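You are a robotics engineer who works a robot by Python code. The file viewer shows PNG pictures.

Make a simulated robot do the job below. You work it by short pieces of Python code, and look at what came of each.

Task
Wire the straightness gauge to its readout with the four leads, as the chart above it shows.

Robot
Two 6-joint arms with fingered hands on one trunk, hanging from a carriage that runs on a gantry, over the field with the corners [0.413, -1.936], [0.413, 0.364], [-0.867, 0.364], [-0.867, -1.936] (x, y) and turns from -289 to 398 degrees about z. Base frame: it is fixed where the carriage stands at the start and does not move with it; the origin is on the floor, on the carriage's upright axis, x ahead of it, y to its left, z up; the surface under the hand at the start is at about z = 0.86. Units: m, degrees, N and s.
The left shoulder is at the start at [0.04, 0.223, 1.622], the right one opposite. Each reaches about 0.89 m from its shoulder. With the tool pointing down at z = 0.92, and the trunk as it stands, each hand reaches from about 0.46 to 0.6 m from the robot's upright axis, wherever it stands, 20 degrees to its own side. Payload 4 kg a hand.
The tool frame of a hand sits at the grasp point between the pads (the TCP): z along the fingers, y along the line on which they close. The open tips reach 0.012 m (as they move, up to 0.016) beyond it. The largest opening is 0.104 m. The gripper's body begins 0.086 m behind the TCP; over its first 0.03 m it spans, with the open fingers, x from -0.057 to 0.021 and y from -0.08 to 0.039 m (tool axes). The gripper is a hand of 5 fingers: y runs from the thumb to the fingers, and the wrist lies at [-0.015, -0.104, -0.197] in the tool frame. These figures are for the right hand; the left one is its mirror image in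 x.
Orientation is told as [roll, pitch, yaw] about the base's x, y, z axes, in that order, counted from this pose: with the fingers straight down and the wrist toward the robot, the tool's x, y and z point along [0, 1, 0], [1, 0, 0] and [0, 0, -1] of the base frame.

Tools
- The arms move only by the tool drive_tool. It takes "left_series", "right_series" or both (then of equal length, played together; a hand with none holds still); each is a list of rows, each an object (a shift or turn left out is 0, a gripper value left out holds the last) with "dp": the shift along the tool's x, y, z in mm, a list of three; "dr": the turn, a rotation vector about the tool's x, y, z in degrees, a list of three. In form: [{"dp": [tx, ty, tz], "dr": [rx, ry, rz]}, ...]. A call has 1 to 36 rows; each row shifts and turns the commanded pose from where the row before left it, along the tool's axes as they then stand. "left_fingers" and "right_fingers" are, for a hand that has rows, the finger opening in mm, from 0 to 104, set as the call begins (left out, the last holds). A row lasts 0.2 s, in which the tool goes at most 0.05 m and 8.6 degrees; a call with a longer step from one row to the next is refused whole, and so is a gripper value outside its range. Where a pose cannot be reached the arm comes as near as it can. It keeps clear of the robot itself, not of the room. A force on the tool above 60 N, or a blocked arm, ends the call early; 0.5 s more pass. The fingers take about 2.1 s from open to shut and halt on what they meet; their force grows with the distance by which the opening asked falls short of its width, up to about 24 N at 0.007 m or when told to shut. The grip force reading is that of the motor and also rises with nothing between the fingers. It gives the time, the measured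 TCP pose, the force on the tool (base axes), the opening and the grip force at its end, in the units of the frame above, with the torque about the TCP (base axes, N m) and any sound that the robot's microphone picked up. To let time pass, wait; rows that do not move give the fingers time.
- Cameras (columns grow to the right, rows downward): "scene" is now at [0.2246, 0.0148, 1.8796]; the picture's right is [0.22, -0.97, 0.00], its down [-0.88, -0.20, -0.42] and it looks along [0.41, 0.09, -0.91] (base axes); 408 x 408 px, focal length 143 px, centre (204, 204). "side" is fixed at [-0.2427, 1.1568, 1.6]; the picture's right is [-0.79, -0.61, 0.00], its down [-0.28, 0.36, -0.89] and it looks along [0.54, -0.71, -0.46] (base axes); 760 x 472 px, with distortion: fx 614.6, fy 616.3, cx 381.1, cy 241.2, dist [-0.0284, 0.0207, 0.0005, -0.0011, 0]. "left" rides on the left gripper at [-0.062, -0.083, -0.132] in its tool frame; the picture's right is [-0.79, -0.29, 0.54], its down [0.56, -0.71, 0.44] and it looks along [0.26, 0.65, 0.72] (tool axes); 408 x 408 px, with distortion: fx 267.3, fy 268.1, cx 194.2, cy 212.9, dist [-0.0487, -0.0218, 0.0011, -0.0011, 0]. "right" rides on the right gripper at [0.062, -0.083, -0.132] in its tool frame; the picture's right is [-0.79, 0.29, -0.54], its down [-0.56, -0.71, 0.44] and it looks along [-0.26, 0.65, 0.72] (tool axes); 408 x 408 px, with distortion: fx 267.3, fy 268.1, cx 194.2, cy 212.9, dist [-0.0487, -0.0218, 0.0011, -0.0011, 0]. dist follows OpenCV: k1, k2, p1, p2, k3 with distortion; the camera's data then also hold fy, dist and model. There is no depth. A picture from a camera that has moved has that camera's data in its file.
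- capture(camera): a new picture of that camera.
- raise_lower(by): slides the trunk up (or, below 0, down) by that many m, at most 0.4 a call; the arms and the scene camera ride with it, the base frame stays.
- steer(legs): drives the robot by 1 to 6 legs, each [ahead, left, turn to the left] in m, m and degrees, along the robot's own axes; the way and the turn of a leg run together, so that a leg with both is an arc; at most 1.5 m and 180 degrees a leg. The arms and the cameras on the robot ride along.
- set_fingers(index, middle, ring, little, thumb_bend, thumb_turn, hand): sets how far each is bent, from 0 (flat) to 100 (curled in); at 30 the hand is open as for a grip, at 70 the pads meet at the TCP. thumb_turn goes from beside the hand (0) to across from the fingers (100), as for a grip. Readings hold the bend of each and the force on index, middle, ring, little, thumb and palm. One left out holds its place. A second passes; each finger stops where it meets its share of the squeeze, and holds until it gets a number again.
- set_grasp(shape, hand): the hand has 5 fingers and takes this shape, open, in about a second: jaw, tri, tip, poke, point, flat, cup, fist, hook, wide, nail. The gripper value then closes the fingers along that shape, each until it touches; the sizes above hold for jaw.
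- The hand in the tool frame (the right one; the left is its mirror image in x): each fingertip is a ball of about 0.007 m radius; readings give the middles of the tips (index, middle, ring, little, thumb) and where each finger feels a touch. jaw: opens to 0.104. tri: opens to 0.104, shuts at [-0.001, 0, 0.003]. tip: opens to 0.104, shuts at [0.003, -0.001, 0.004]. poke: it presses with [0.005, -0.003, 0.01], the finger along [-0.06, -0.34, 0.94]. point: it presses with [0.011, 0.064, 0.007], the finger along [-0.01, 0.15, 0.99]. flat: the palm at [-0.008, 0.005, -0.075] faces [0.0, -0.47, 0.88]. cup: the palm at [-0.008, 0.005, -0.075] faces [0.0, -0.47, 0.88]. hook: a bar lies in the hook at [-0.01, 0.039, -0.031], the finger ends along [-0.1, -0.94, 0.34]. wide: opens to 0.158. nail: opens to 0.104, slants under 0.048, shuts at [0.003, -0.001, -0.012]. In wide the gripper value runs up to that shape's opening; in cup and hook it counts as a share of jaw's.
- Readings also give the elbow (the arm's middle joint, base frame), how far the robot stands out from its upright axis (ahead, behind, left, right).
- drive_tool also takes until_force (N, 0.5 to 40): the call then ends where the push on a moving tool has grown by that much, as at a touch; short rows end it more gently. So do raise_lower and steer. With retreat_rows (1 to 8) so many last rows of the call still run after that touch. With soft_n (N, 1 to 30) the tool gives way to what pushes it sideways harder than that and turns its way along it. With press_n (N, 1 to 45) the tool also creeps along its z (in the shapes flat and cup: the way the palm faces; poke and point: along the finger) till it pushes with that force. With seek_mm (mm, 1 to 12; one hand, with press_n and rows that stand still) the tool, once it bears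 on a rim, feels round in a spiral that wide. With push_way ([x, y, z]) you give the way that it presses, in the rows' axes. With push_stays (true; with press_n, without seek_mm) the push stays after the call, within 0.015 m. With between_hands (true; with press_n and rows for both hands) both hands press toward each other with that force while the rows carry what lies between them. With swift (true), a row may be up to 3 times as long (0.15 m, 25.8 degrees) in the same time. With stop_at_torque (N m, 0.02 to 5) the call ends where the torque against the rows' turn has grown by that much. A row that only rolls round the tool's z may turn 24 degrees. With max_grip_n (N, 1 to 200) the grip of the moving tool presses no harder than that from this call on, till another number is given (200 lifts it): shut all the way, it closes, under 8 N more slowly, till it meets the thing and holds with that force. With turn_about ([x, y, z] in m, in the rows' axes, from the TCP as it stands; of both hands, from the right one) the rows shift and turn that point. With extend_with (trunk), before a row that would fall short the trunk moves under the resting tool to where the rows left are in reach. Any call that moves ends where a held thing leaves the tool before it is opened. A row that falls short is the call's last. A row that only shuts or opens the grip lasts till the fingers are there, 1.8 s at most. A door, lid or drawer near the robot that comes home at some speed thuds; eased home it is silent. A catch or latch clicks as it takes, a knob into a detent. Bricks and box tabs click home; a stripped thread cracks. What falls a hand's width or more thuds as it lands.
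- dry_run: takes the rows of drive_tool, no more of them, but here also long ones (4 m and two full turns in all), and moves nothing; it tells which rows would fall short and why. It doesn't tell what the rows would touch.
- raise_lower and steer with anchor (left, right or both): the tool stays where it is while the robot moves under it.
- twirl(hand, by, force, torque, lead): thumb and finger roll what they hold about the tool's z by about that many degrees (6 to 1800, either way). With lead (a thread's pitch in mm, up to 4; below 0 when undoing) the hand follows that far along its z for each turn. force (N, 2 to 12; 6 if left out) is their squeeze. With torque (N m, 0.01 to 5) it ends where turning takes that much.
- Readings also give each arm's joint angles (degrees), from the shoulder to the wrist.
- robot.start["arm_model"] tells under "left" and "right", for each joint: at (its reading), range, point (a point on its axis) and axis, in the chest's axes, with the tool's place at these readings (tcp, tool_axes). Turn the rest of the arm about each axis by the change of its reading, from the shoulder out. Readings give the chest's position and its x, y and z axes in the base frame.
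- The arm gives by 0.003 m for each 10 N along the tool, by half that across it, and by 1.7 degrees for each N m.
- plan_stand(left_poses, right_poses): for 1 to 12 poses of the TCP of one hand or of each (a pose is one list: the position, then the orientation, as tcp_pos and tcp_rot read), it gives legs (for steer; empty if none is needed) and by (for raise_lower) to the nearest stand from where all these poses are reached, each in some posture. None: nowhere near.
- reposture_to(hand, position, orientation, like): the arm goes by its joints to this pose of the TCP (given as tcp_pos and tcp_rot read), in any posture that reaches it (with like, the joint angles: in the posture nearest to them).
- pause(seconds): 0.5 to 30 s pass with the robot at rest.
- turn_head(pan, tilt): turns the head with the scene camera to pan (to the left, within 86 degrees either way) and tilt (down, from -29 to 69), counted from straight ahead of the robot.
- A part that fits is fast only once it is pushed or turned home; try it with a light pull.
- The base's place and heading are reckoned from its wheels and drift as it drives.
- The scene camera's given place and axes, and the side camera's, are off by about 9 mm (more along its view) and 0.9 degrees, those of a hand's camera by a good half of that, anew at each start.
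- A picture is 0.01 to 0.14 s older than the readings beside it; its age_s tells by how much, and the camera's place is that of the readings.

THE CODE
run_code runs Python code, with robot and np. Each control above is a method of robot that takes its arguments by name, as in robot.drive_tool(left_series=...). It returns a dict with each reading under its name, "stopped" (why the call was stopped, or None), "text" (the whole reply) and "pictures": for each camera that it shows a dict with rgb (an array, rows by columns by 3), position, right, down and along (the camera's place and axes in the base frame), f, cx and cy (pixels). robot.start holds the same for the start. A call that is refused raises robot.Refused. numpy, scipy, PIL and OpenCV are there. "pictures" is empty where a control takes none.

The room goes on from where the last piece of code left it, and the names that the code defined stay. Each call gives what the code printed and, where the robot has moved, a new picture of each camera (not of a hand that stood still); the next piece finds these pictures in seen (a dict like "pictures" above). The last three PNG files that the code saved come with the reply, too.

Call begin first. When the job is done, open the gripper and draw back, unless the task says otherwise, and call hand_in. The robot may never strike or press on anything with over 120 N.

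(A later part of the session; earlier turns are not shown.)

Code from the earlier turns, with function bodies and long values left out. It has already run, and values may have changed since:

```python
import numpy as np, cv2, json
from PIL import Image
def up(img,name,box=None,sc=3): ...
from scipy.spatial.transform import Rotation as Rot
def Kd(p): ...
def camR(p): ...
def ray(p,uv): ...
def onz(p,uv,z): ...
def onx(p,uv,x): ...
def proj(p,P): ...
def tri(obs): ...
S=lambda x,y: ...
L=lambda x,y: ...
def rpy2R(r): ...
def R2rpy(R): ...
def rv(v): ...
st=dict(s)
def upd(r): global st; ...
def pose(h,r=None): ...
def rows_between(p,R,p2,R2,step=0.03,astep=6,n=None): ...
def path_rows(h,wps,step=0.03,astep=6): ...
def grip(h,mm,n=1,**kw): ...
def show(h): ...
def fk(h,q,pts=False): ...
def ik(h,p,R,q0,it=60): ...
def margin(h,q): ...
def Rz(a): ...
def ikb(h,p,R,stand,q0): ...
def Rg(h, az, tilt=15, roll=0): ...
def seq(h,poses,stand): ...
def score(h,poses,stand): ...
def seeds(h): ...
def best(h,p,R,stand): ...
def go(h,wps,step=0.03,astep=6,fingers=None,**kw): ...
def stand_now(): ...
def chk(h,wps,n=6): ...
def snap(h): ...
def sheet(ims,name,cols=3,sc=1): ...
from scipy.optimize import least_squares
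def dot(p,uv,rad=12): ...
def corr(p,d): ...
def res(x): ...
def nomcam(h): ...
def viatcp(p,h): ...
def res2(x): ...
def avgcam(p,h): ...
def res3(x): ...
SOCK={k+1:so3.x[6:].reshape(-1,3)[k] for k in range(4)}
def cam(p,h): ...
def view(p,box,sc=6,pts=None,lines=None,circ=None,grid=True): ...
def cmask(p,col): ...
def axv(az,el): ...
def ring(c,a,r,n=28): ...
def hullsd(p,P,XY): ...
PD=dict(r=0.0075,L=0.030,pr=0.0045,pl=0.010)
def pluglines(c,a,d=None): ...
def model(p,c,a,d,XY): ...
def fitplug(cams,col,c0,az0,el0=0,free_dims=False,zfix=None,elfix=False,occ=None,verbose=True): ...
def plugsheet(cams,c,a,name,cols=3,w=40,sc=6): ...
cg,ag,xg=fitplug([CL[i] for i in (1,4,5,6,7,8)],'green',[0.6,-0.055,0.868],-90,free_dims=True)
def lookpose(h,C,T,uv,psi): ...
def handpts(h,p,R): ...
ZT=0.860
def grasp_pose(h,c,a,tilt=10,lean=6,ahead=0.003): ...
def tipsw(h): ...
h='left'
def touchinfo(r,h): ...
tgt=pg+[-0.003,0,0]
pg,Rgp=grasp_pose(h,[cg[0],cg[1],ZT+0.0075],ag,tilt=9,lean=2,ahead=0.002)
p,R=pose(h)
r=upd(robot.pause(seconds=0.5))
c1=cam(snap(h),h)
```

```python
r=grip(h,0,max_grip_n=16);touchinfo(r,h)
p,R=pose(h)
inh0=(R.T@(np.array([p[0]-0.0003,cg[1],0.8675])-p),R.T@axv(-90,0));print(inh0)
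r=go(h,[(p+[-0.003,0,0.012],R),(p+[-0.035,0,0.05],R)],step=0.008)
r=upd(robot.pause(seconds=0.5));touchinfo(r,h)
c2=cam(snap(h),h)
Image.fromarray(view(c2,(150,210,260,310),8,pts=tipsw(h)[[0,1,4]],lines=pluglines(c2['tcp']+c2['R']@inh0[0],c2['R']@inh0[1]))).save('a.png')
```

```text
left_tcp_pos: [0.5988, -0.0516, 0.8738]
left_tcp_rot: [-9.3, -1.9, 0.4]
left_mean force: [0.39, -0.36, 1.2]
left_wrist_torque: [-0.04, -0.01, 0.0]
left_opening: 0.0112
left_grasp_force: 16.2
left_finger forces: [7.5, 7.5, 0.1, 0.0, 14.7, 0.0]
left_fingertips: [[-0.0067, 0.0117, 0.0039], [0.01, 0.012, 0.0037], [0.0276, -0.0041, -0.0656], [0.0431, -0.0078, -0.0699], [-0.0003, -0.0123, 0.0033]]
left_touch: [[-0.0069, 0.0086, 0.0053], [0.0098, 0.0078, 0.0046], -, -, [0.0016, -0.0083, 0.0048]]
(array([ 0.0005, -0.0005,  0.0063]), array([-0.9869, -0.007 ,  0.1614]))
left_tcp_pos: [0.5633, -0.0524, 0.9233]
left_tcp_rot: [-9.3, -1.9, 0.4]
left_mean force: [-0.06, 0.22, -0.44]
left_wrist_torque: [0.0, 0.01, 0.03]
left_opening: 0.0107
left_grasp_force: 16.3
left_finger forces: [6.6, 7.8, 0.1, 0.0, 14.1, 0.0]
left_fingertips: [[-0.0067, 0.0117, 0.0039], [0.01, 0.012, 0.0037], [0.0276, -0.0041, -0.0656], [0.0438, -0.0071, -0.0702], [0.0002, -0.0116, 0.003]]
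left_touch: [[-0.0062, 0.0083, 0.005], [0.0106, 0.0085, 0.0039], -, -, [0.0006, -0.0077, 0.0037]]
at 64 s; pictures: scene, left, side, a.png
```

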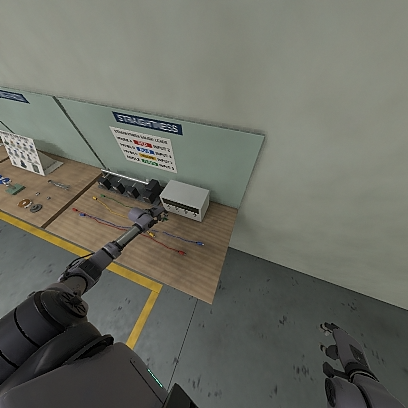

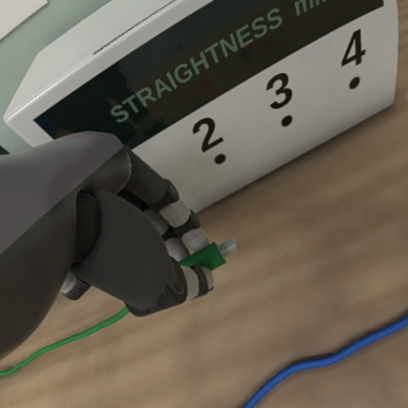

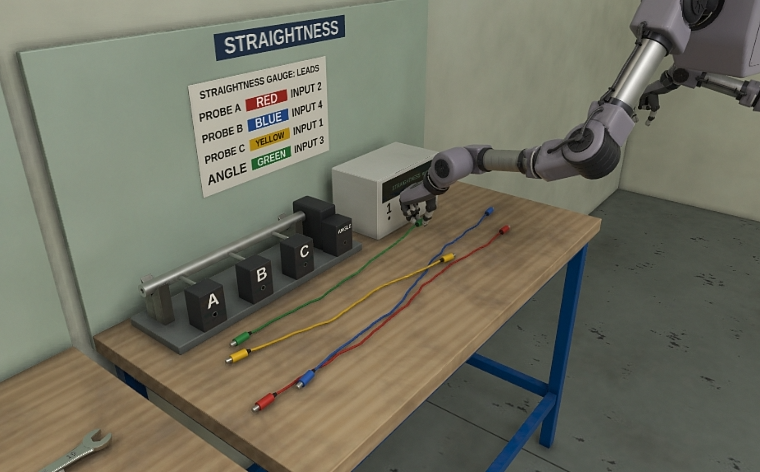

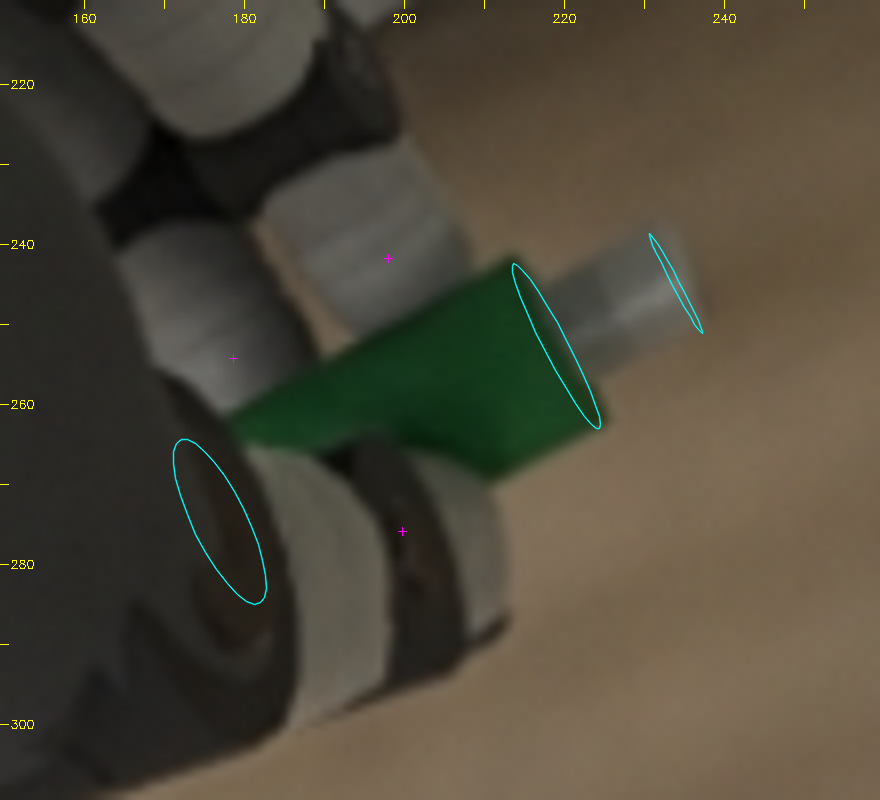

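```python
def occ_thumb(h):
    m=np.zeros((408,408),np.uint8)
    if h=='left': poly=[(0,200),(165,240),(181,261),(190,262),(197,261),(207,264),(214,269),(220,280),(220,330),(0,330)]
    else: poly=OCCR
    cv2.fillPoly(m,[np.array(poly)],1);return m>0
def inhand(h,col,c=None,init=None,name='a.png',free_r=False):
    c=c or cam(snap(h),h);sg=-1 if h=='left' else 1
    tp=c['tips'];y0=((tp[0,1]+tp[1,1])/2+tp[4,1])/2
    M=cmask(c,col);Y,X=np.mgrid[:408,:408];Rt,pt=c['R'],c['tcp']
    def unpack(x):
        a=np.array([sg*np.cos(np.radians(x[3])),np.sin(np.radians(x[4])),np.sin(np.radians(x[3]))]);a/=np.linalg.norm(a)
        return x[:3]/1000,a
    x=np.array([0,y0*1000,6,9,0,PD['r']*1000]) if init is None else init.copy()
    oc=occ_thumb(h)
    for pad in (9,4):
        cc,a=unpack(x);uv=proj(c,pt+Rt@cc)[0];k=(abs(X-uv[0])<55)&(abs(Y-uv[1])<55)&~oc
        XY=np.c_[X[k],Y[k]].astype(float);v=M[k]
        kk=hullsd(c,np.concatenate(pluglines(pt+Rt@cc,Rt@a)[:2]),XY)<pad;XY=XY[kk];v=v[kk]
        def f(x):
            cc,a=unpack(x)
            return np.r_[model(c,pt+Rt@cc,Rt@a,dict(PD,r=x[5]/1000),XY)-v,10*(x[1]-y0*1000),1.5*x[4],(0.01 if free_r else 20)*(x[5]-PD['r']*1000)]
        so=least_squares(f,x,jac=lambda x:np.array([(f(x+e*0.05)-f(x-e*0.05))/0.1 for e in np.eye(6)]).T,max_nfev=30);x=so.x
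    cc,a=unpack(x);tip=cc+a*(PD['L']/2+PD['pl'])
    print('in hand',x.round(2),'tip',(tip*1000).round(1),'rms',np.sqrt((so.fun**2).mean()).round(3))
    if name:
        u=proj(c,pt+Rt@cc)[0].round()
        Image.fromarray(view(c,(u[0]-55,u[1]-50,u[0]+55,u[1]+50),7,lines=pluglines(pt+Rt@cc,Rt@a,dict(PD,r=x[5]/1000)))).save(name)
    return tip,a,x
def ins_pose(h,tip,a,S,back,roll):
    # tool pose that puts the pin axis along +X with its tip `back` before S
    sg=-1 if h=='left' else 1
    Rn=Rg(h,0,np.degrees(np.arcsin(a[2])),sg*roll)
    w=np.cross(Rn@a,[1,0,0]);R=Rot.from_rotvec(w).as_matrix()@Rn
    return np.array(S)-[back,0,0]-R@tip,R
tip,a,xh=inhand(h,'green',c2,free_r=True,name='b.png')
p1,R1=ins_pose(h,tip,a,SOCK[3],0.045,10)
wps=[([0.56,-0.11,0.925],Rg(h,-45,9,-4)),(p1,R1)]
print(chk(h,wps+[ins_pose(h,tip,a,SOCK[3],-0.011,10)]))
r=go(h,wps,step=0.02,astep=5)
r=upd(robot.pause(seconds=0.5));touchinfo(r,h)
c3=cam(snap(h),h)
tip,a,xh=inhand(h,'green',c3,free_r=True)
tip,a,xh=inhand(h,'green',c3,name=None)
```

```text
in hand [ 0.31  0.12  6.64 11.18  0.23  7.23] tip [-26.2   0.2  11.9] rms 0.064
[(True, 40, [-1.0, 20.0, 0.0, 87.0, -6.0, -63.0, 69.0]), (True, 31, [14.0, 8.0, 0.0, 71.0, -21.0, -82.0, 110.0]), (True, 31, [25.0, 8.0, 0.0, 55.0, -22.0, -77.0, 110.0])]
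left_tcp_pos: [0.5779, -0.1651, 0.9138]
left_tcp_rot: [-11.2, 9.6, 89.2]
left_mean force: [0.28, 0.22, -0.88]
left_wrist_torque: [-0.01, 0.02, -0.01]
left_opening: 0.0108
left_grasp_force: 15.6
left_finger forces: [6.5, 7.5, 0.0, 0.0, 13.6, 0.0]
left_fingertips: [[-0.0067, 0.0117, 0.0039], [0.01, 0.012, 0.0037], [0.0276, -0.0041, -0.0656], [0.0438, -0.0071, -0.0702], [-0.0002, -0.0133, 0.0033]]
left_touch: [[-0.0063, 0.0085, 0.0053], [0.01, 0.0073, 0.0041], -, -, [0.0014, -0.0076, 0.0037]]
in hand [-0.25 -0.73  5.47 11.04  0.26  7.12] tip [-26.8  -0.6  10.6] rms 0.092
in hand [-0.11 -0.72  5.93 10.17  0.42  7.48] tip [-26.7  -0.5  10.7] rms 0.112
at 69 s; pictures: scene, left, side, b.png, a.png
```

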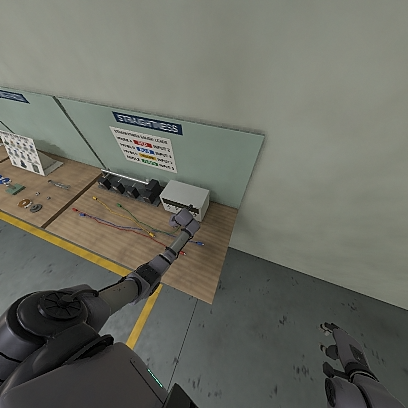

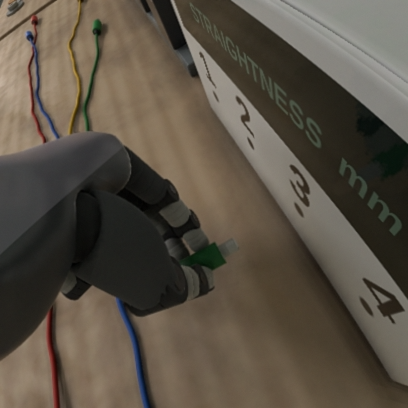

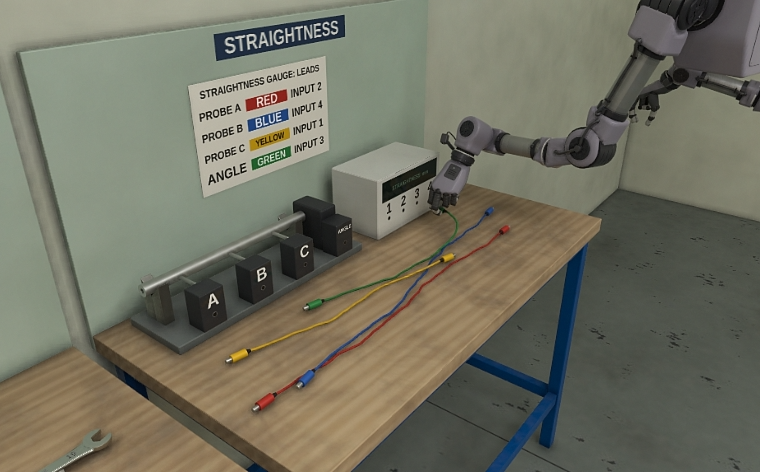

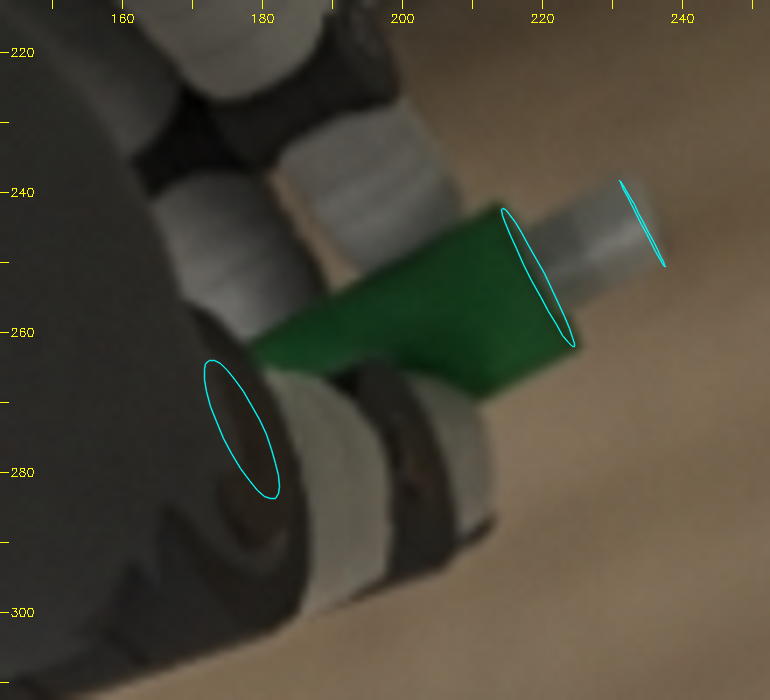

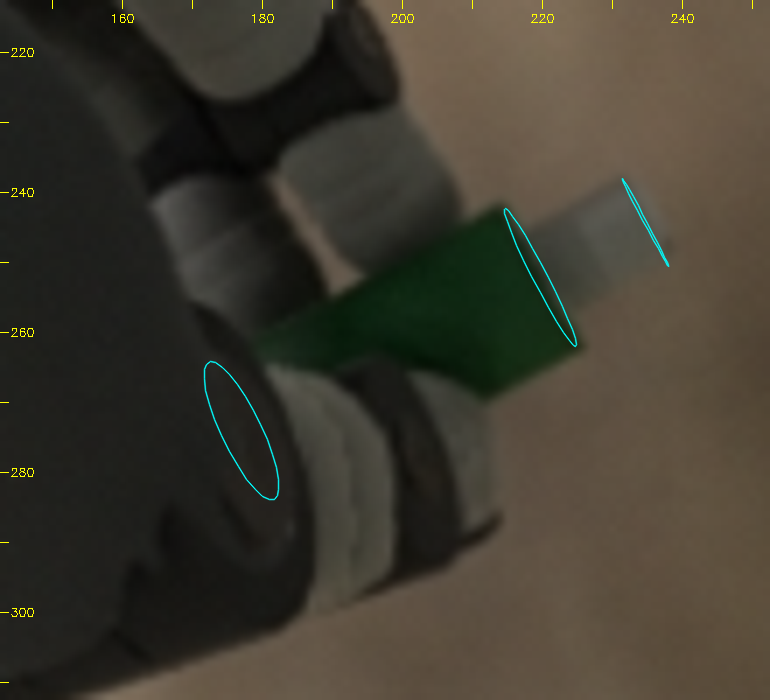

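```python
for k in (1,2,3,4):
    u=proj(c3,SOCK[k])[0];d=dot(c3,u,9)[0];print(k,u,d,(onx(c3,d,SOCK[k][0])-SOCK[k])*1000)
tip=np.array([-0.0264,0.0,0.0115]);a=np.array([-np.cos(np.radians(10.5)),0,np.sin(np.radians(10.5))])
def where(h,S):
    p,R=pose(h);e=(p+R@tip-S)*1000;ax=R@a
    print('tip-socket mm',e.round(1),'axis deg',np.degrees(ax[1:]).round(1),'F',st.get(h+'_mean force'),st[h+'_ft_force'],'fingers',st[h+'_finger forces'])
    return e
where(h,SOCK[3])
r=go(h,[ins_pose(h,tip,a,SOCK[3],0.02,10)],step=0.005,until_force=3);where(h,SOCK[3])
c4=cam(snap(h),h)
r=go(h,[ins_pose(h,tip,a,SOCK[3],0.006,10)],step=0.004,until_force=3);r=upd(robot.pause(seconds=0.5));where(h,SOCK[3])
Image.fromarray(view(c4,(170,160,320,310),6,pts=[c4['tcp']+c4['R']@tip,c4['tcp']+c4['R']@tip+[0.02,0,0]],lines=[ring(SOCK[3],np.array([1.,0,0]),0.005)])).save('a.png')
up(robot.capture(camera='side')['pictures']['side']['rgb'],'b.png',(360,110,500,250),6)
```

```text
1 [215.592   95.6411] [215.4338  96.1144] [ 0.      1.2647 -1.4316]
2 [250.6467 142.5792] [250.2885 143.0353] [ 0.      1.0999 -1.6628]
3 [299.2656 209.1581] [298.5257 209.4932] [ 0.      0.814  -1.9851]
4 [368.0487 306.1454] [365.9311 306.1535] [ 0.      0.4423 -3.6488]
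tip-socket mm [-47.2  -0.3  -1.5] axis deg [-0.7  0.7] F [0.28, 0.22, -0.88] [0.9, 0.3, 0.2] fingers [6.5, 7.5, 0.0, 0.0, 13.6, 0.0]
tip-socket mm [-18.3  -0.2   0.5] axis deg [0.4 0.3] F [0.28, 0.22, -0.88] [-0.3, -0.2, -1.4] fingers [6.2, 8.6, 0.0, 0.0, 14.4, 0.0]
tip-socket mm [-5.9  1.5  2.1] axis deg [-0.2  0.2] F [0.02, 0.02, -0.48] [0.2, 0.1, 0.3] fingers [6.3, 8.2, 0.1, 0.0, 14.2, 0.0]
at 72 s; pictures: scene, left, side, a.png, b.png
```

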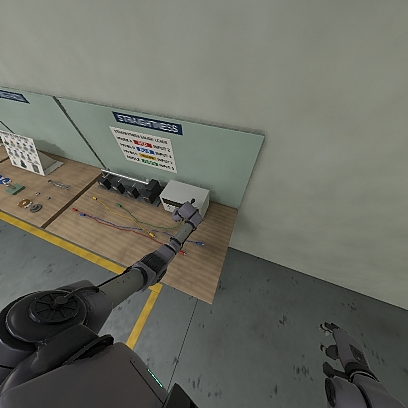

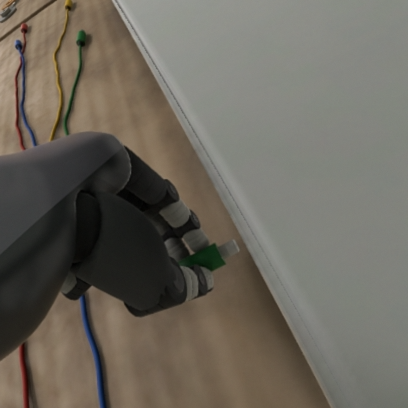

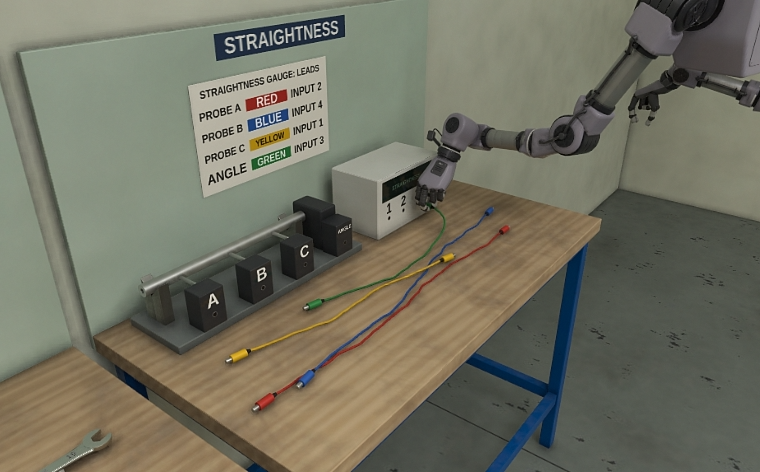

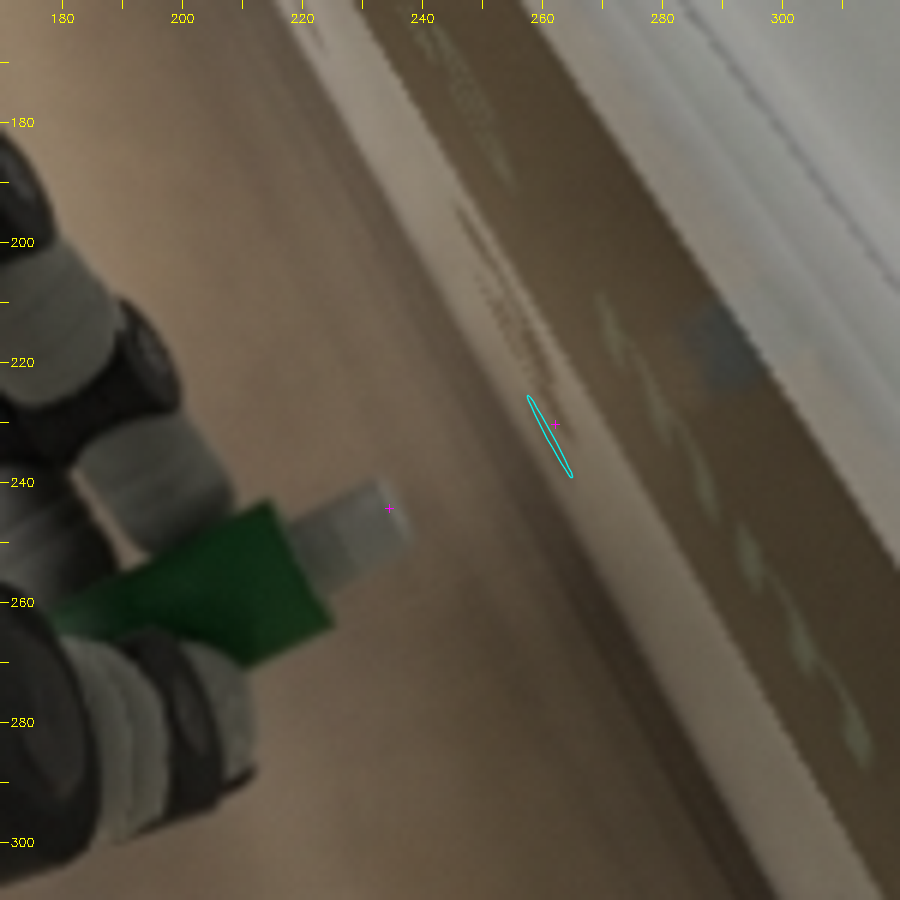

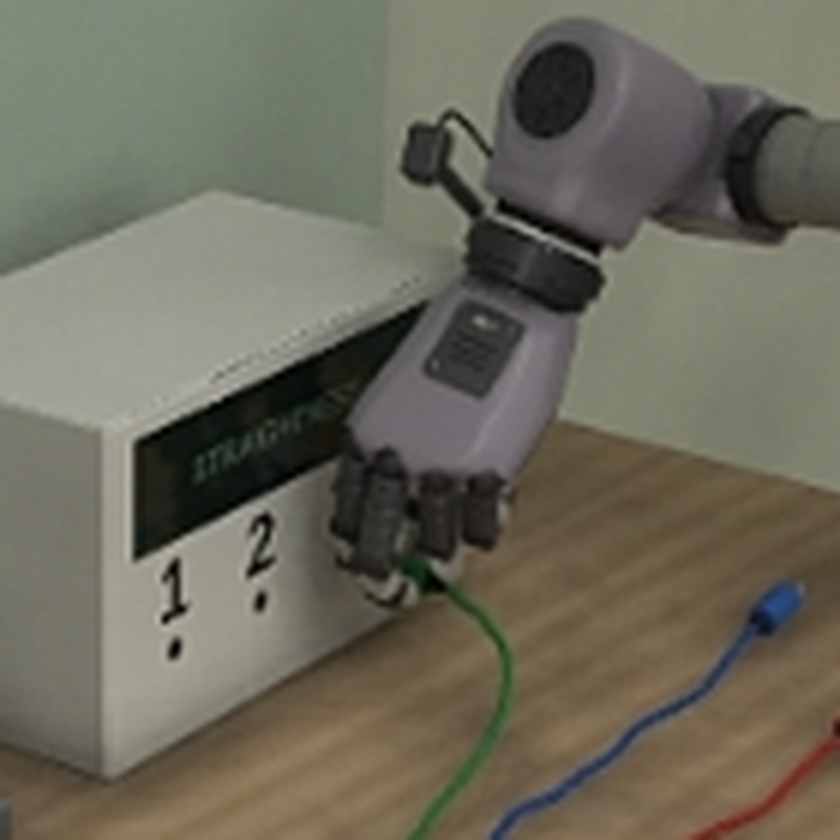

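```python
def measure(h,col,S,name=None):
    global tip,a
    c=cam(snap(h),h);c['tips']=c['tips']*[1,0,1]
    tip,a,xh=inhand(h,col,c,name=name)
    e=(c['tcp']+c['R']@tip-S)*1000;print(' cam-avg tip-socket',e.round(1),'axis',np.degrees((c['R']@a)[1:]).round(1))
    return e,c
def nudge(h,d,w=None,n=1,**kw):
    p,R=pose(h);row={'dp':(R.T@np.array(d,float)/n).tolist()}
    if w is not None: row['dr']=(R.T@np.array(w,float)/n).tolist()
    return upd(robot.drive_tool(**{h+'_series':[row]*n},**kw))
e,c=measure(h,'green',SOCK[3],'a.png');where(h,SOCK[3])
r=nudge(h,[2,-e[1],-e[2]]);e,c=measure(h,'green',SOCK[3]);where(h,SOCK[3])
r=nudge(h,[10,0,0],n=10,until_force=3);touchinfo(r,h);where(h,SOCK[3])
```

```text
in hand [ 0.95  0.    7.23 12.56  0.2   7.49] tip [-25.4   0.1  13.1] rms 0.081
 cam-avg tip-socket [-7.2  1.1  0.2] axis [-0.3 -1.9]
tip-socket mm [-6.6  1.3  0.3] axis deg [-0.3 -1.9] F [0.02, 0.02, -0.48] [0.2, 0.1, 0.3] fingers [6.3, 8.2, 0.1, 0.0, 14.2, 0.0]
in hand [ 0.48  0.    7.29 10.92  0.32  7.49] tip [-26.    0.2  12.4] rms 0.091
 cam-avg tip-socket [-4.2 -0.7  0.6] axis [ 0.1 -0.3]
tip-socket mm [-4.2 -1.   1.2] axis deg [ 0.1 -0.3] F [0.02, 0.02, -0.48] [0.3, 0.5, 0.3] fingers [6.9, 7.2, 0.1, 0.0, 13.7, 0.1]
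STOPPED: stopped in row 10 (left hand): the force on the tool changed by as much as was asked; the commanded pose now lies on the row's line, as far along as the tool got
left_tcp_pos: [0.6271, -0.1655, 0.917]
left_tcp_rot: [-10.7, 9.8, 89.8]
left_wrist_torque: [0.01, -0.01, 0.04]
left_opening: 0.0107
left_grasp_force: 16.0
left_finger forces: [6.6, 7.5, 0.0, 0.0, 13.6, 0.1]
left_fingertips: [[-0.0068, 0.0125, 0.0038], [0.01, 0.012, 0.0037], [0.0276, -0.0041, -0.0656], [0.0438, -0.0071, -0.0702], [-0.0008, -0.0132, 0.0035]]
left_touch: [[-0.0059, 0.0066, 0.0049], [0.01, 0.006, 0.0043], -, -, [0.0011, -0.0083, 0.0037]]
stopped in row 10 (left hand): the force on the tool changed by as much as was asked; the commanded pose now lies on the row's line, as far along as the tool got
tip-socket mm [ 1.8 -0.4  0.5] axis deg [ 0.1 -0.3] F [0.02, 0.02, -0.48] [-1.8, -0.1, -0.6] fingers [6.6, 7.5, 0.0, 0.0, 13.6, 0.1]
at 75 s; pictures: scene, left, side, a.png
```

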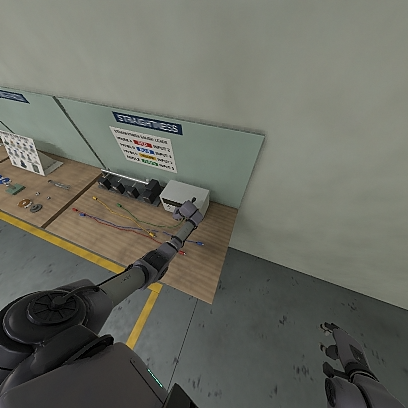

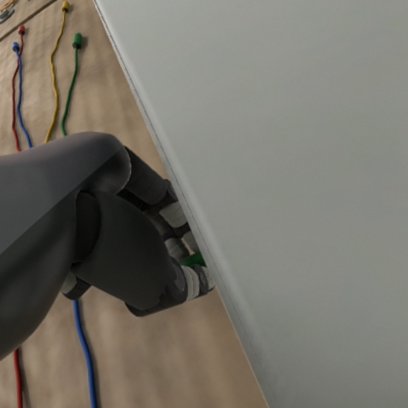

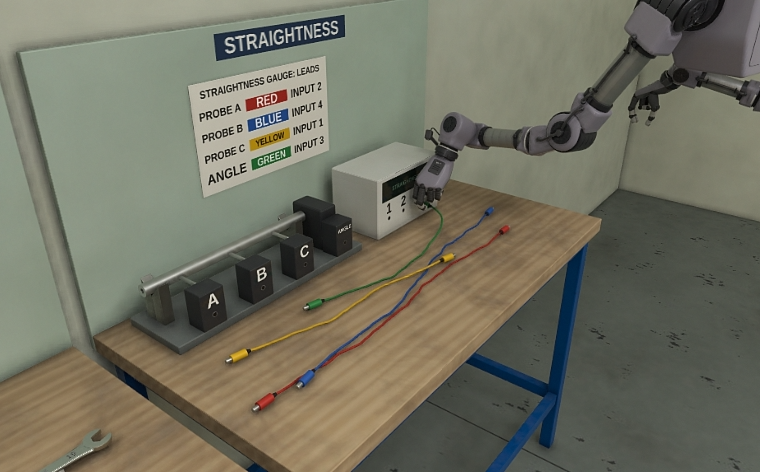

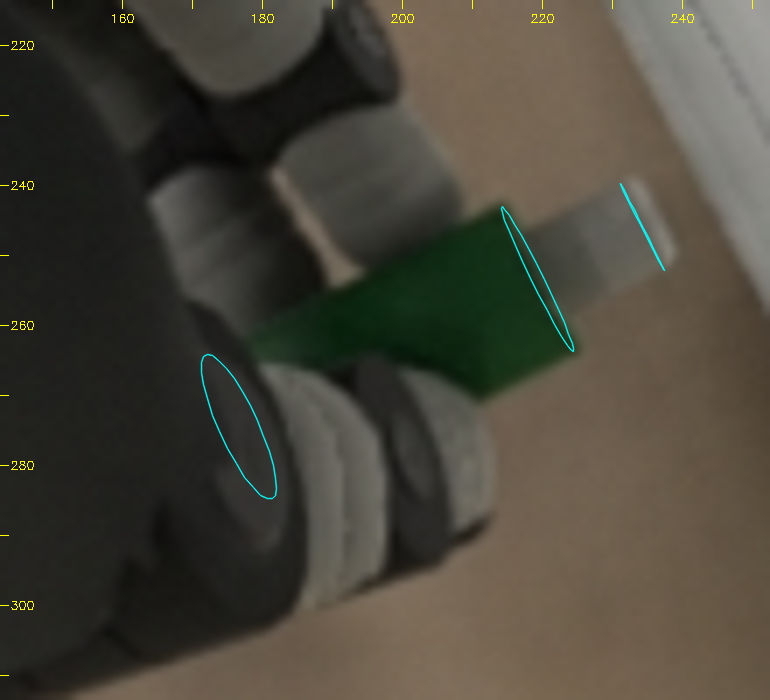

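```python
def pushin(h,N=12,seek=3,n=5):
    p,R=pose(h);kw={h+'_series':[{'dp':[0,0,0]}]*n,'press_n':N,'push_way':(R.T@[1,0,0]).tolist()}
    if seek: kw['seek_mm']=seek
    r=upd(robot.drive_tool(**kw));return r
r=pushin(h,12,3);touchinfo(r,h);where(h,SOCK[3]);print(r['clock'])
```

```text
STOPPED: stopped in row 5 (left hand): it sank and bears again, or is held from two sides; the commanded pose is now the measured one
left_tcp_pos: [0.6364, -0.1651, 0.9162]
left_tcp_rot: [-10.0, 10.0, 89.6]
left_mean force: [-6.21, -0.48, 0.83]
left_wrist_torque: [-0.02, 0.02, -0.03]
left_opening: 0.0107
left_grasp_force: 16.5
left_finger forces: [6.8, 7.7, 0.0, 0.0, 14.7, 0.0]
left_fingertips: [[-0.0065, 0.0116, 0.0033], [0.01, 0.012, 0.0037], [0.0276, -0.0041, -0.0656], [0.0438, -0.0071, -0.0702], [0.0008, -0.0133, 0.0031]]
left_touch: [[-0.0054, 0.0067, 0.0043], [0.0096, 0.0073, 0.0042], -, -, [0.0006, -0.008, 0.0033]]
the left tool went since the first touch: [0.0065, 0.0006, 0.0002]
heard: snap
stopped in row 5 (left hand): it sank and bears again, or is held from two sides; the commanded pose is now the measured one
tip-socket mm [11.  -0.2 -0.6] axis deg [-0.2 -1. ] F [-6.21, -0.48, 0.83] [-6.3, 0.1, -0.2] fingers [6.8, 7.7, 0.0, 0.0, 14.7, 0.0]
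85.4
at 85 s; pictures: scene, left, side
```

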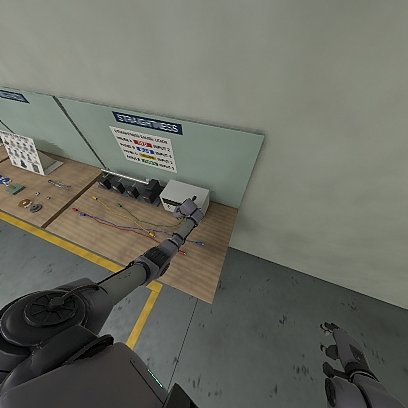

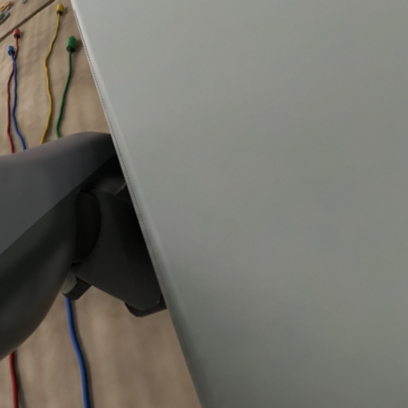

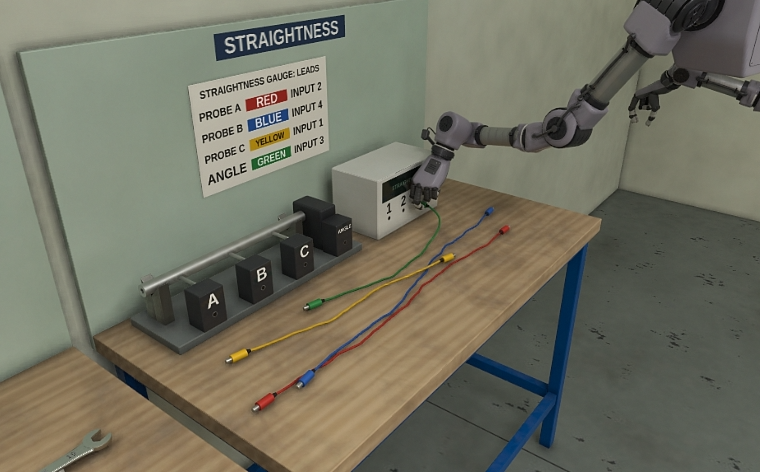

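```python
def pulltest(h,S,N=2.5):
    x0=pose(h)[0][0]
    for i in range(9):
        nudge(h,[-0.6,0,0]);r=upd(robot.pause(seconds=0.5));F=r[h+'_mean force']
        print(round((pose(h)[0][0]-x0)*1000,1),F,r.get('heard',''),end=' | ')
        if F[0]>N: break
    print();return F[0]
F=pulltest(h,SOCK[3]);where(h,SOCK[3])
```

```text
-0.2 [-4.76, -0.8, -0.47]  | -0.2 [-4.54, -1.48, -0.17]  | -0.4 [-3.18, 0.19, -0.88]  | -0.5 [-2.32, -0.28, -1.73]  | -0.5 [-3.07, -0.59, -1.8]  | -1.6 [-0.65, 0.1, -2.15]  | -1.8 [1.23, -1.66, -1.92]  | -1.9 [2.52, -1.85, -1.47]  | 
tip-socket mm [ 9.1 -0.1  0.6] axis deg [-0.5 -0.7] F [2.52, -1.85, -1.47] [1.8, -1.2, -1.4] fingers [5.4, 6.9, 0.0, 0.1, 13.0, 0.1]
at 93 s; pictures: scene, side
```

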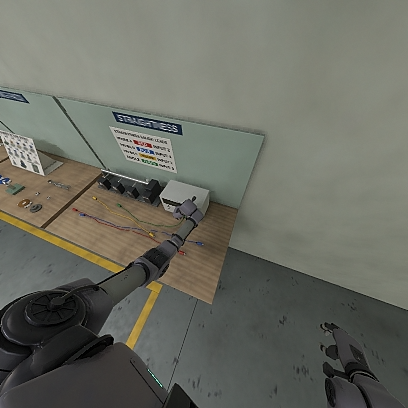

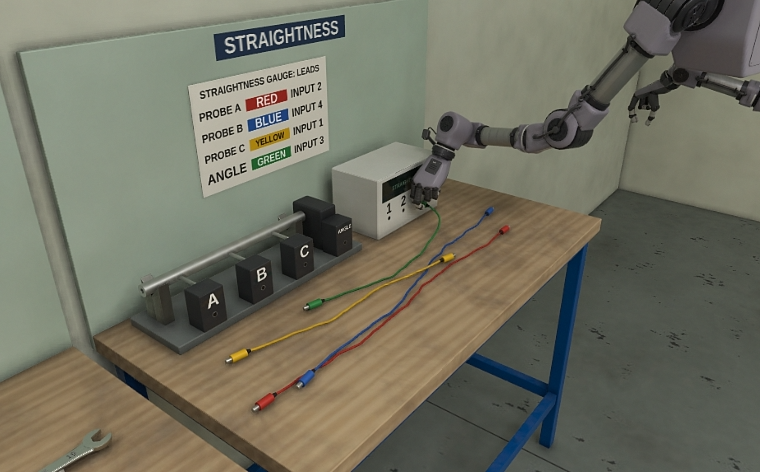

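```python
r=nudge(h,[3.5,0,0],n=3);r=upd(robot.pause(seconds=0.5));where(h,SOCK[3])
r=nudge(h,[-2,0,0],n=2)
r=grip(h,30);touchinfo(r,h)
p,R=pose(h)
r=go(h,[(p-0.028*R[:,2],R),(p+[-0.04,0,0.04],R)],step=0.006,until_force=4);touchinfo(r,h)
wps=[([0.56,-0.14,0.965],Rg(h,-25,30,-10))]
r=go(h,wps);upd(robot.pause(seconds=0.5))
c5=cam(snap(h),h)
def seat(h,col,S,c,name='a.png'):
    X=np.array([1.,0,0]);cc,aa,x=fitplug([c],col,S-X*0.016,0,0,zfix=S[2],elfix=True)
    print('front of body - face, mm:',((cc+aa*0.016-S)*1000).round(1))
    u=proj(c,S-X*0.016)[0].round()
    im1=view(c,(u[0]-45,u[1]-40,u[0]+45,u[1]+40),7);im2=view(c,(u[0]-45,u[1]-40,u[0]+45,u[1]+40),7,lines=pluglines(S-X*0.016,X)[:2])
    sheet([im1,im2],name,2)
seat(h,'green',SOCK[3],c5)
```

```text
tip-socket mm [10.6  2.1  0.4] axis deg [-0.4 -1. ] F [-2.75, -3.19, -0.24] [-2.5, -3.0, -1.3] fingers [5.0, 7.0, 0.1, 0.0, 14.8, 0.1]
left_tcp_pos: [0.6355, -0.1639, 0.9179]
left_tcp_rot: [-10.1, 10.1, 89.4]
left_mean force: [0.2, -0.43, -0.32]
left_wrist_torque: [0.04, 0.0, 0.02]
left_opening: 0.0312
left_grasp_force: 0.0
left_finger forces: [0.0, 0.0, 0.0, 0.0, 0.0, 0.0]
left_fingertips: [[-0.007, 0.023, 0.0025], [0.01, 0.0221, 0.0039], [0.0261, -0.0067, -0.0557], [0.0422, -0.0101, -0.0616], [0.0002, -0.0223, 0.0029]]
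left_tcp_pos: [0.5955, -0.166, 0.9569]
left_tcp_rot: [-10.3, 10.2, 89.3]
left_wrist_torque: [0.03, 0.03, -0.03]
left_opening: 0.0312
left_grasp_force: 0.1
left_finger forces: [0.0, 0.1, 0.1, 0.1, 0.0, 0.1]
left_fingertips: [[-0.007, 0.023, 0.0025], [0.01, 0.0221, 0.0039], [0.0261, -0.0067, -0.0557], [0.0422, -0.0101, -0.0616], [0.0002, -0.0223, 0.0029]]
green [ 637.71 -166.    909.23   -0.78   -0.      7.48   31.99] rms 0.153
front of body - face, mm: [ 0.5  0.  -0. ]
at 102 s; pictures: scene, left, side, a.png
```

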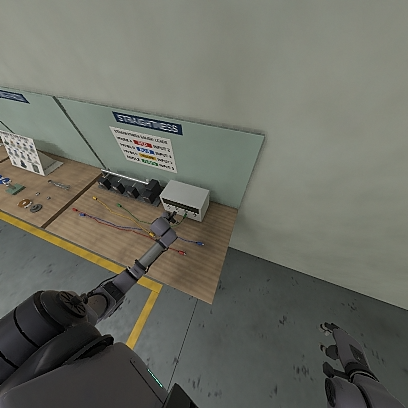

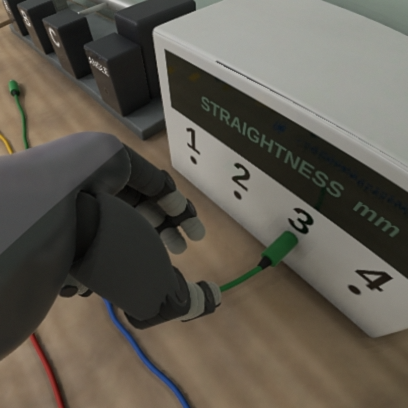

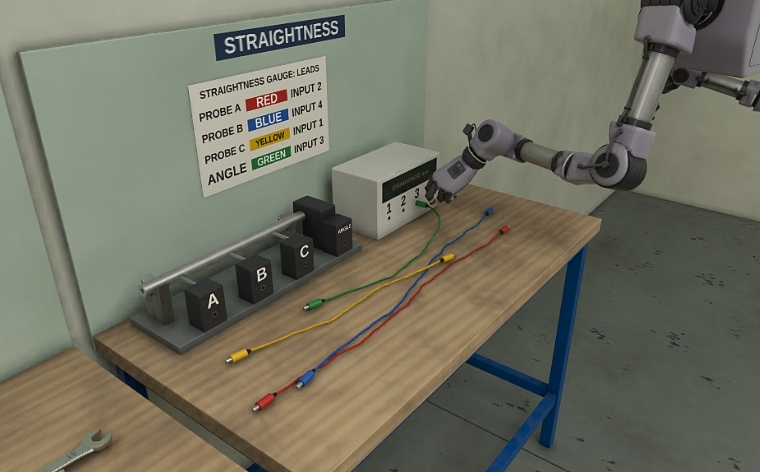

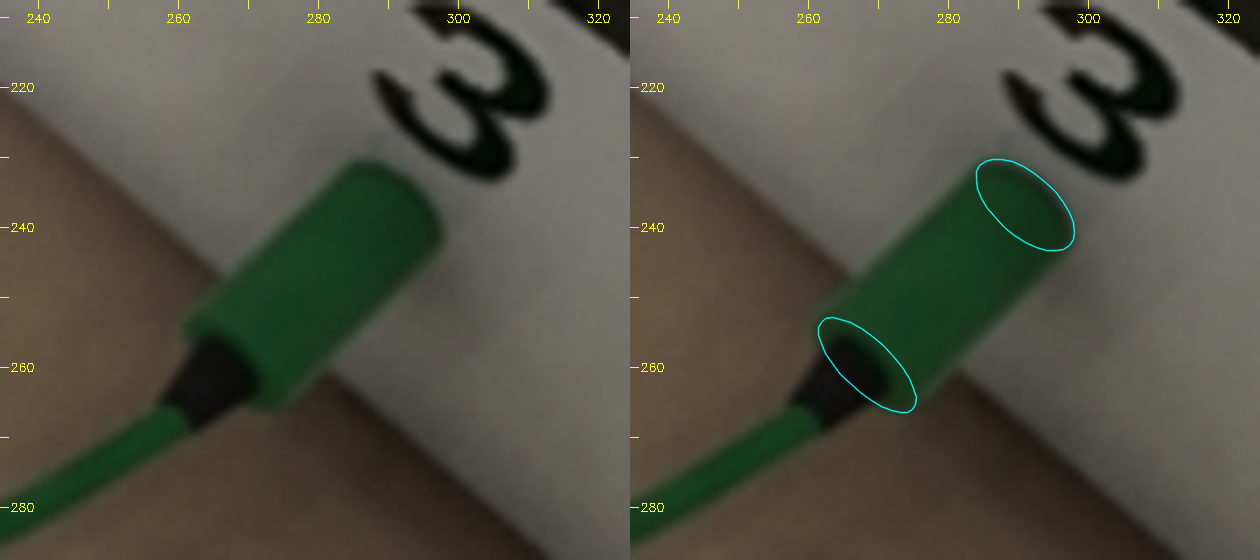

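```python
PD['pl']=0.012
def locate(h,col,c0,az0,name='a.png',offs=((-0.035,0.0,0.06),(-0.02,0.012,0.045))):
    a0=axv(az0,0);cams=[];c0=np.array(c0,float)
    for o in offs:
        p,R=grasp_pose(h,c0,a0,9,2);side=R[:,1]*[1,1,0]
        wps=[(p+a0*o[0]+side*o[1]+[0,0,o[2]],R)]
        k=chk(h,wps)
        if not k[0][0] or k[0][1]<4: print('IK',k);return
        r=go(h,wps,fingers=28);upd(robot.pause(seconds=0.5));cams.append(cam(snap(h),h))
    c,a_,x=fitplug(cams,col,c0,az0,zfix=0.8673,elfix=True,occ=[occ_thumb(h)]*len(cams))
    plugsheet(cams,c,a_,name,2,w=70,sc=5)
    return c,a_,cams
r=go(h,[([0.50,-0.06,0.97],Rg(h,-70,15,0))])
cy,ay,cams=locate(h,'yellow',[0.45,-0.0066,0.8675],-102)
```

```text
yellow [ 449.58   -7.74  867.3  -103.2    -0.      7.55   32.01] rms 0.205
at 108 s; pictures: scene, left, side, a.png
```

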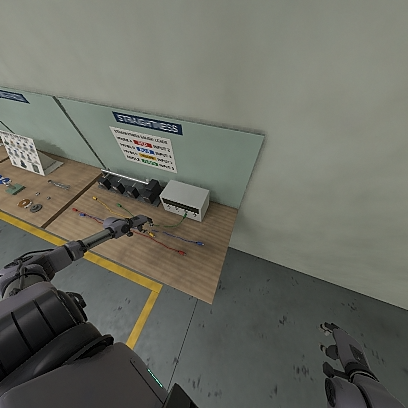

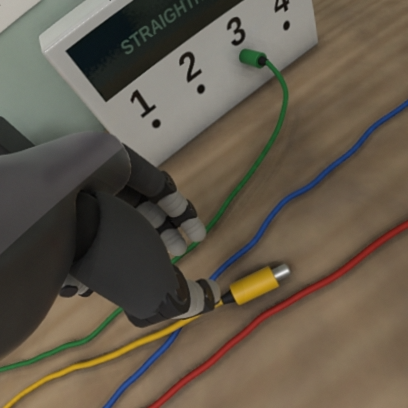

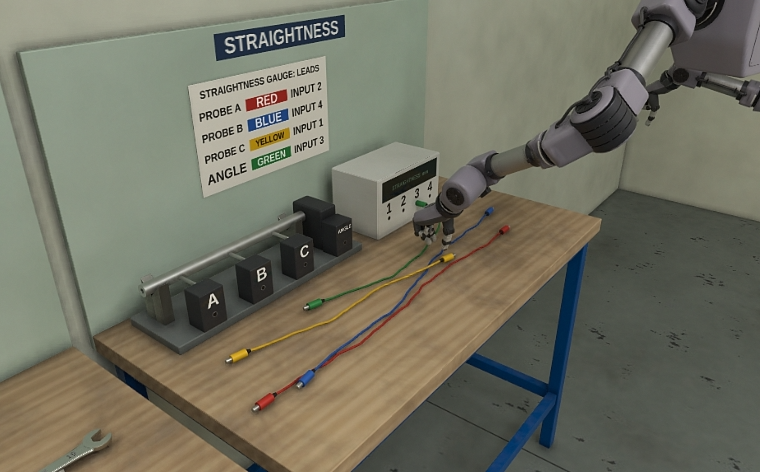

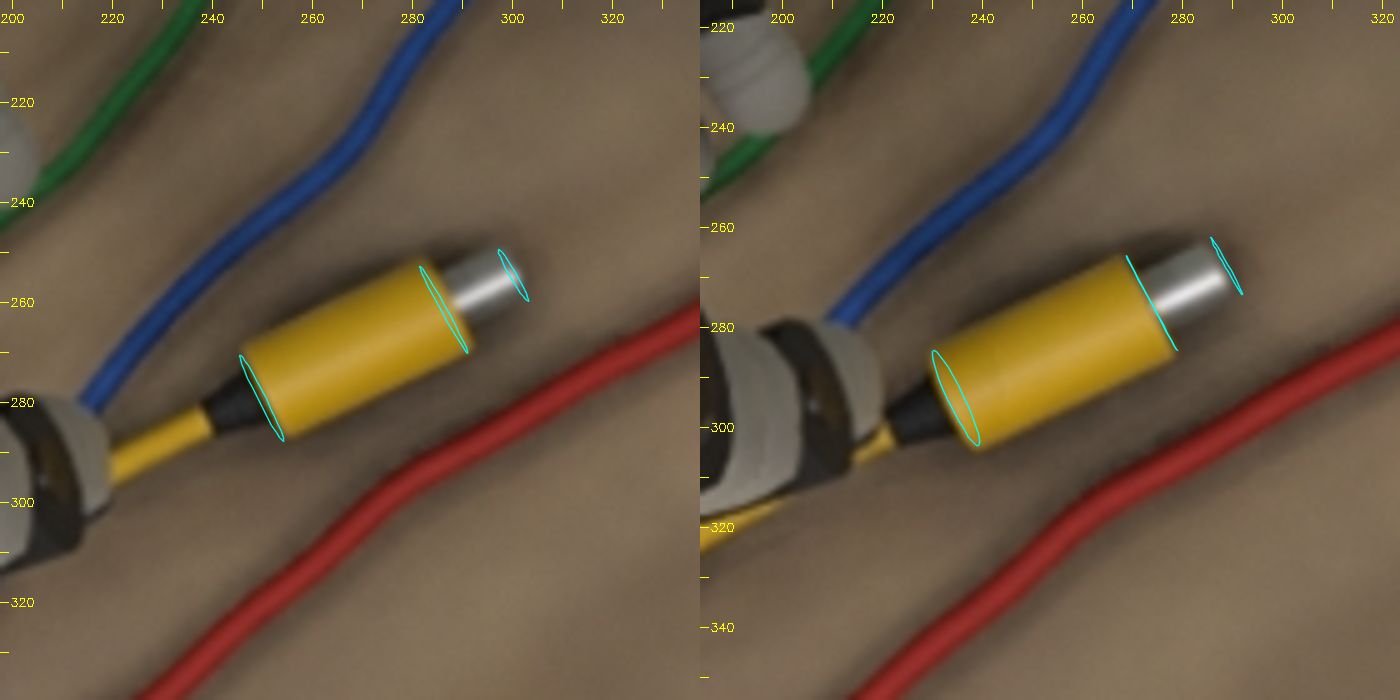

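```python
def ortho(c,xr,yr,z=0.8625,ppm=4000,pts=None):
    # picture: up = +X, left = +Y
    xs=np.arange(xr[1],xr[0],-1/ppm);ys=np.arange(yr[1],yr[0],-1/ppm);Y,X=np.meshgrid(ys,xs)
    P=np.stack([X,Y,np.full_like(X,z)],-1).reshape(-1,3);Pc=(P-c['position'])@camR(c);K,d=Kd(c)
    x=Pc[:,0]/Pc[:,2];y=Pc[:,1]/Pc[:,2];r2=x*x+y*y;k=1+d[0]*r2+d[1]*r2*r2
    u=K[0,0]*(x*k+2*d[2]*x*y+d[3]*(r2+2*x*x))+K[0,2];v=K[1,1]*(y*k+d[2]*(r2+2*y*y)+2*d[3]*x*y)+K[1,2]
    bad=(Pc[:,2]<=0)|(r2>2.0);u[bad]=-9;v[bad]=-9
    im=cv2.remap(c['rgb'],u.reshape(X.shape).astype(np.float32),v.reshape(X.shape).astype(np.float32),cv2.INTER_CUBIC)
    stp=0.02 if ppm>=2500 else 0.05
    for gx in np.arange(np.ceil(xr[0]/stp)*stp,xr[1],stp):
        r_=int((xr[1]-gx)*ppm);cv2.line(im,(0,r_),(12,r_),(255,255,0),1);cv2.putText(im,'%.2f'%gx,(14,r_+4),0,0.4,(255,255,0),1)
    for gy in np.arange(np.ceil(yr[0]/stp)*stp,yr[1],stp):
        c_=int((yr[1]-gy)*ppm);cv2.line(im,(c_,0),(c_,12),(255,255,0),1);cv2.putText(im,'%.2f'%gy,(c_-14,24),0,0.4,(255,255,0),1)
    for P in (pts if pts is not None else []): cv2.circle(im,(int((yr[1]-P[1])*ppm),int((xr[1]-P[0])*ppm)),int(0.007*ppm),(255,0,255),1)
    return im
def padpts(h,c,a_,op=21):
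    p,R=grasp_pose(h,c,a_,9,2,0.002);sg=1 if h=='left' else -1;w=op/2000+0.007
    return [p+R@np.array(t) for t in ([-sg*0.0067,w,0.004],[sg*0.01,w,0.004],[0,-w,0.003])]
Image.fromarray(ortho(cams[0],(0.37,0.56),(-0.16,0.10),pts=padpts(h,cy,ay))).save('a.png')
```

```text
at 108 s; pictures: a.png
```

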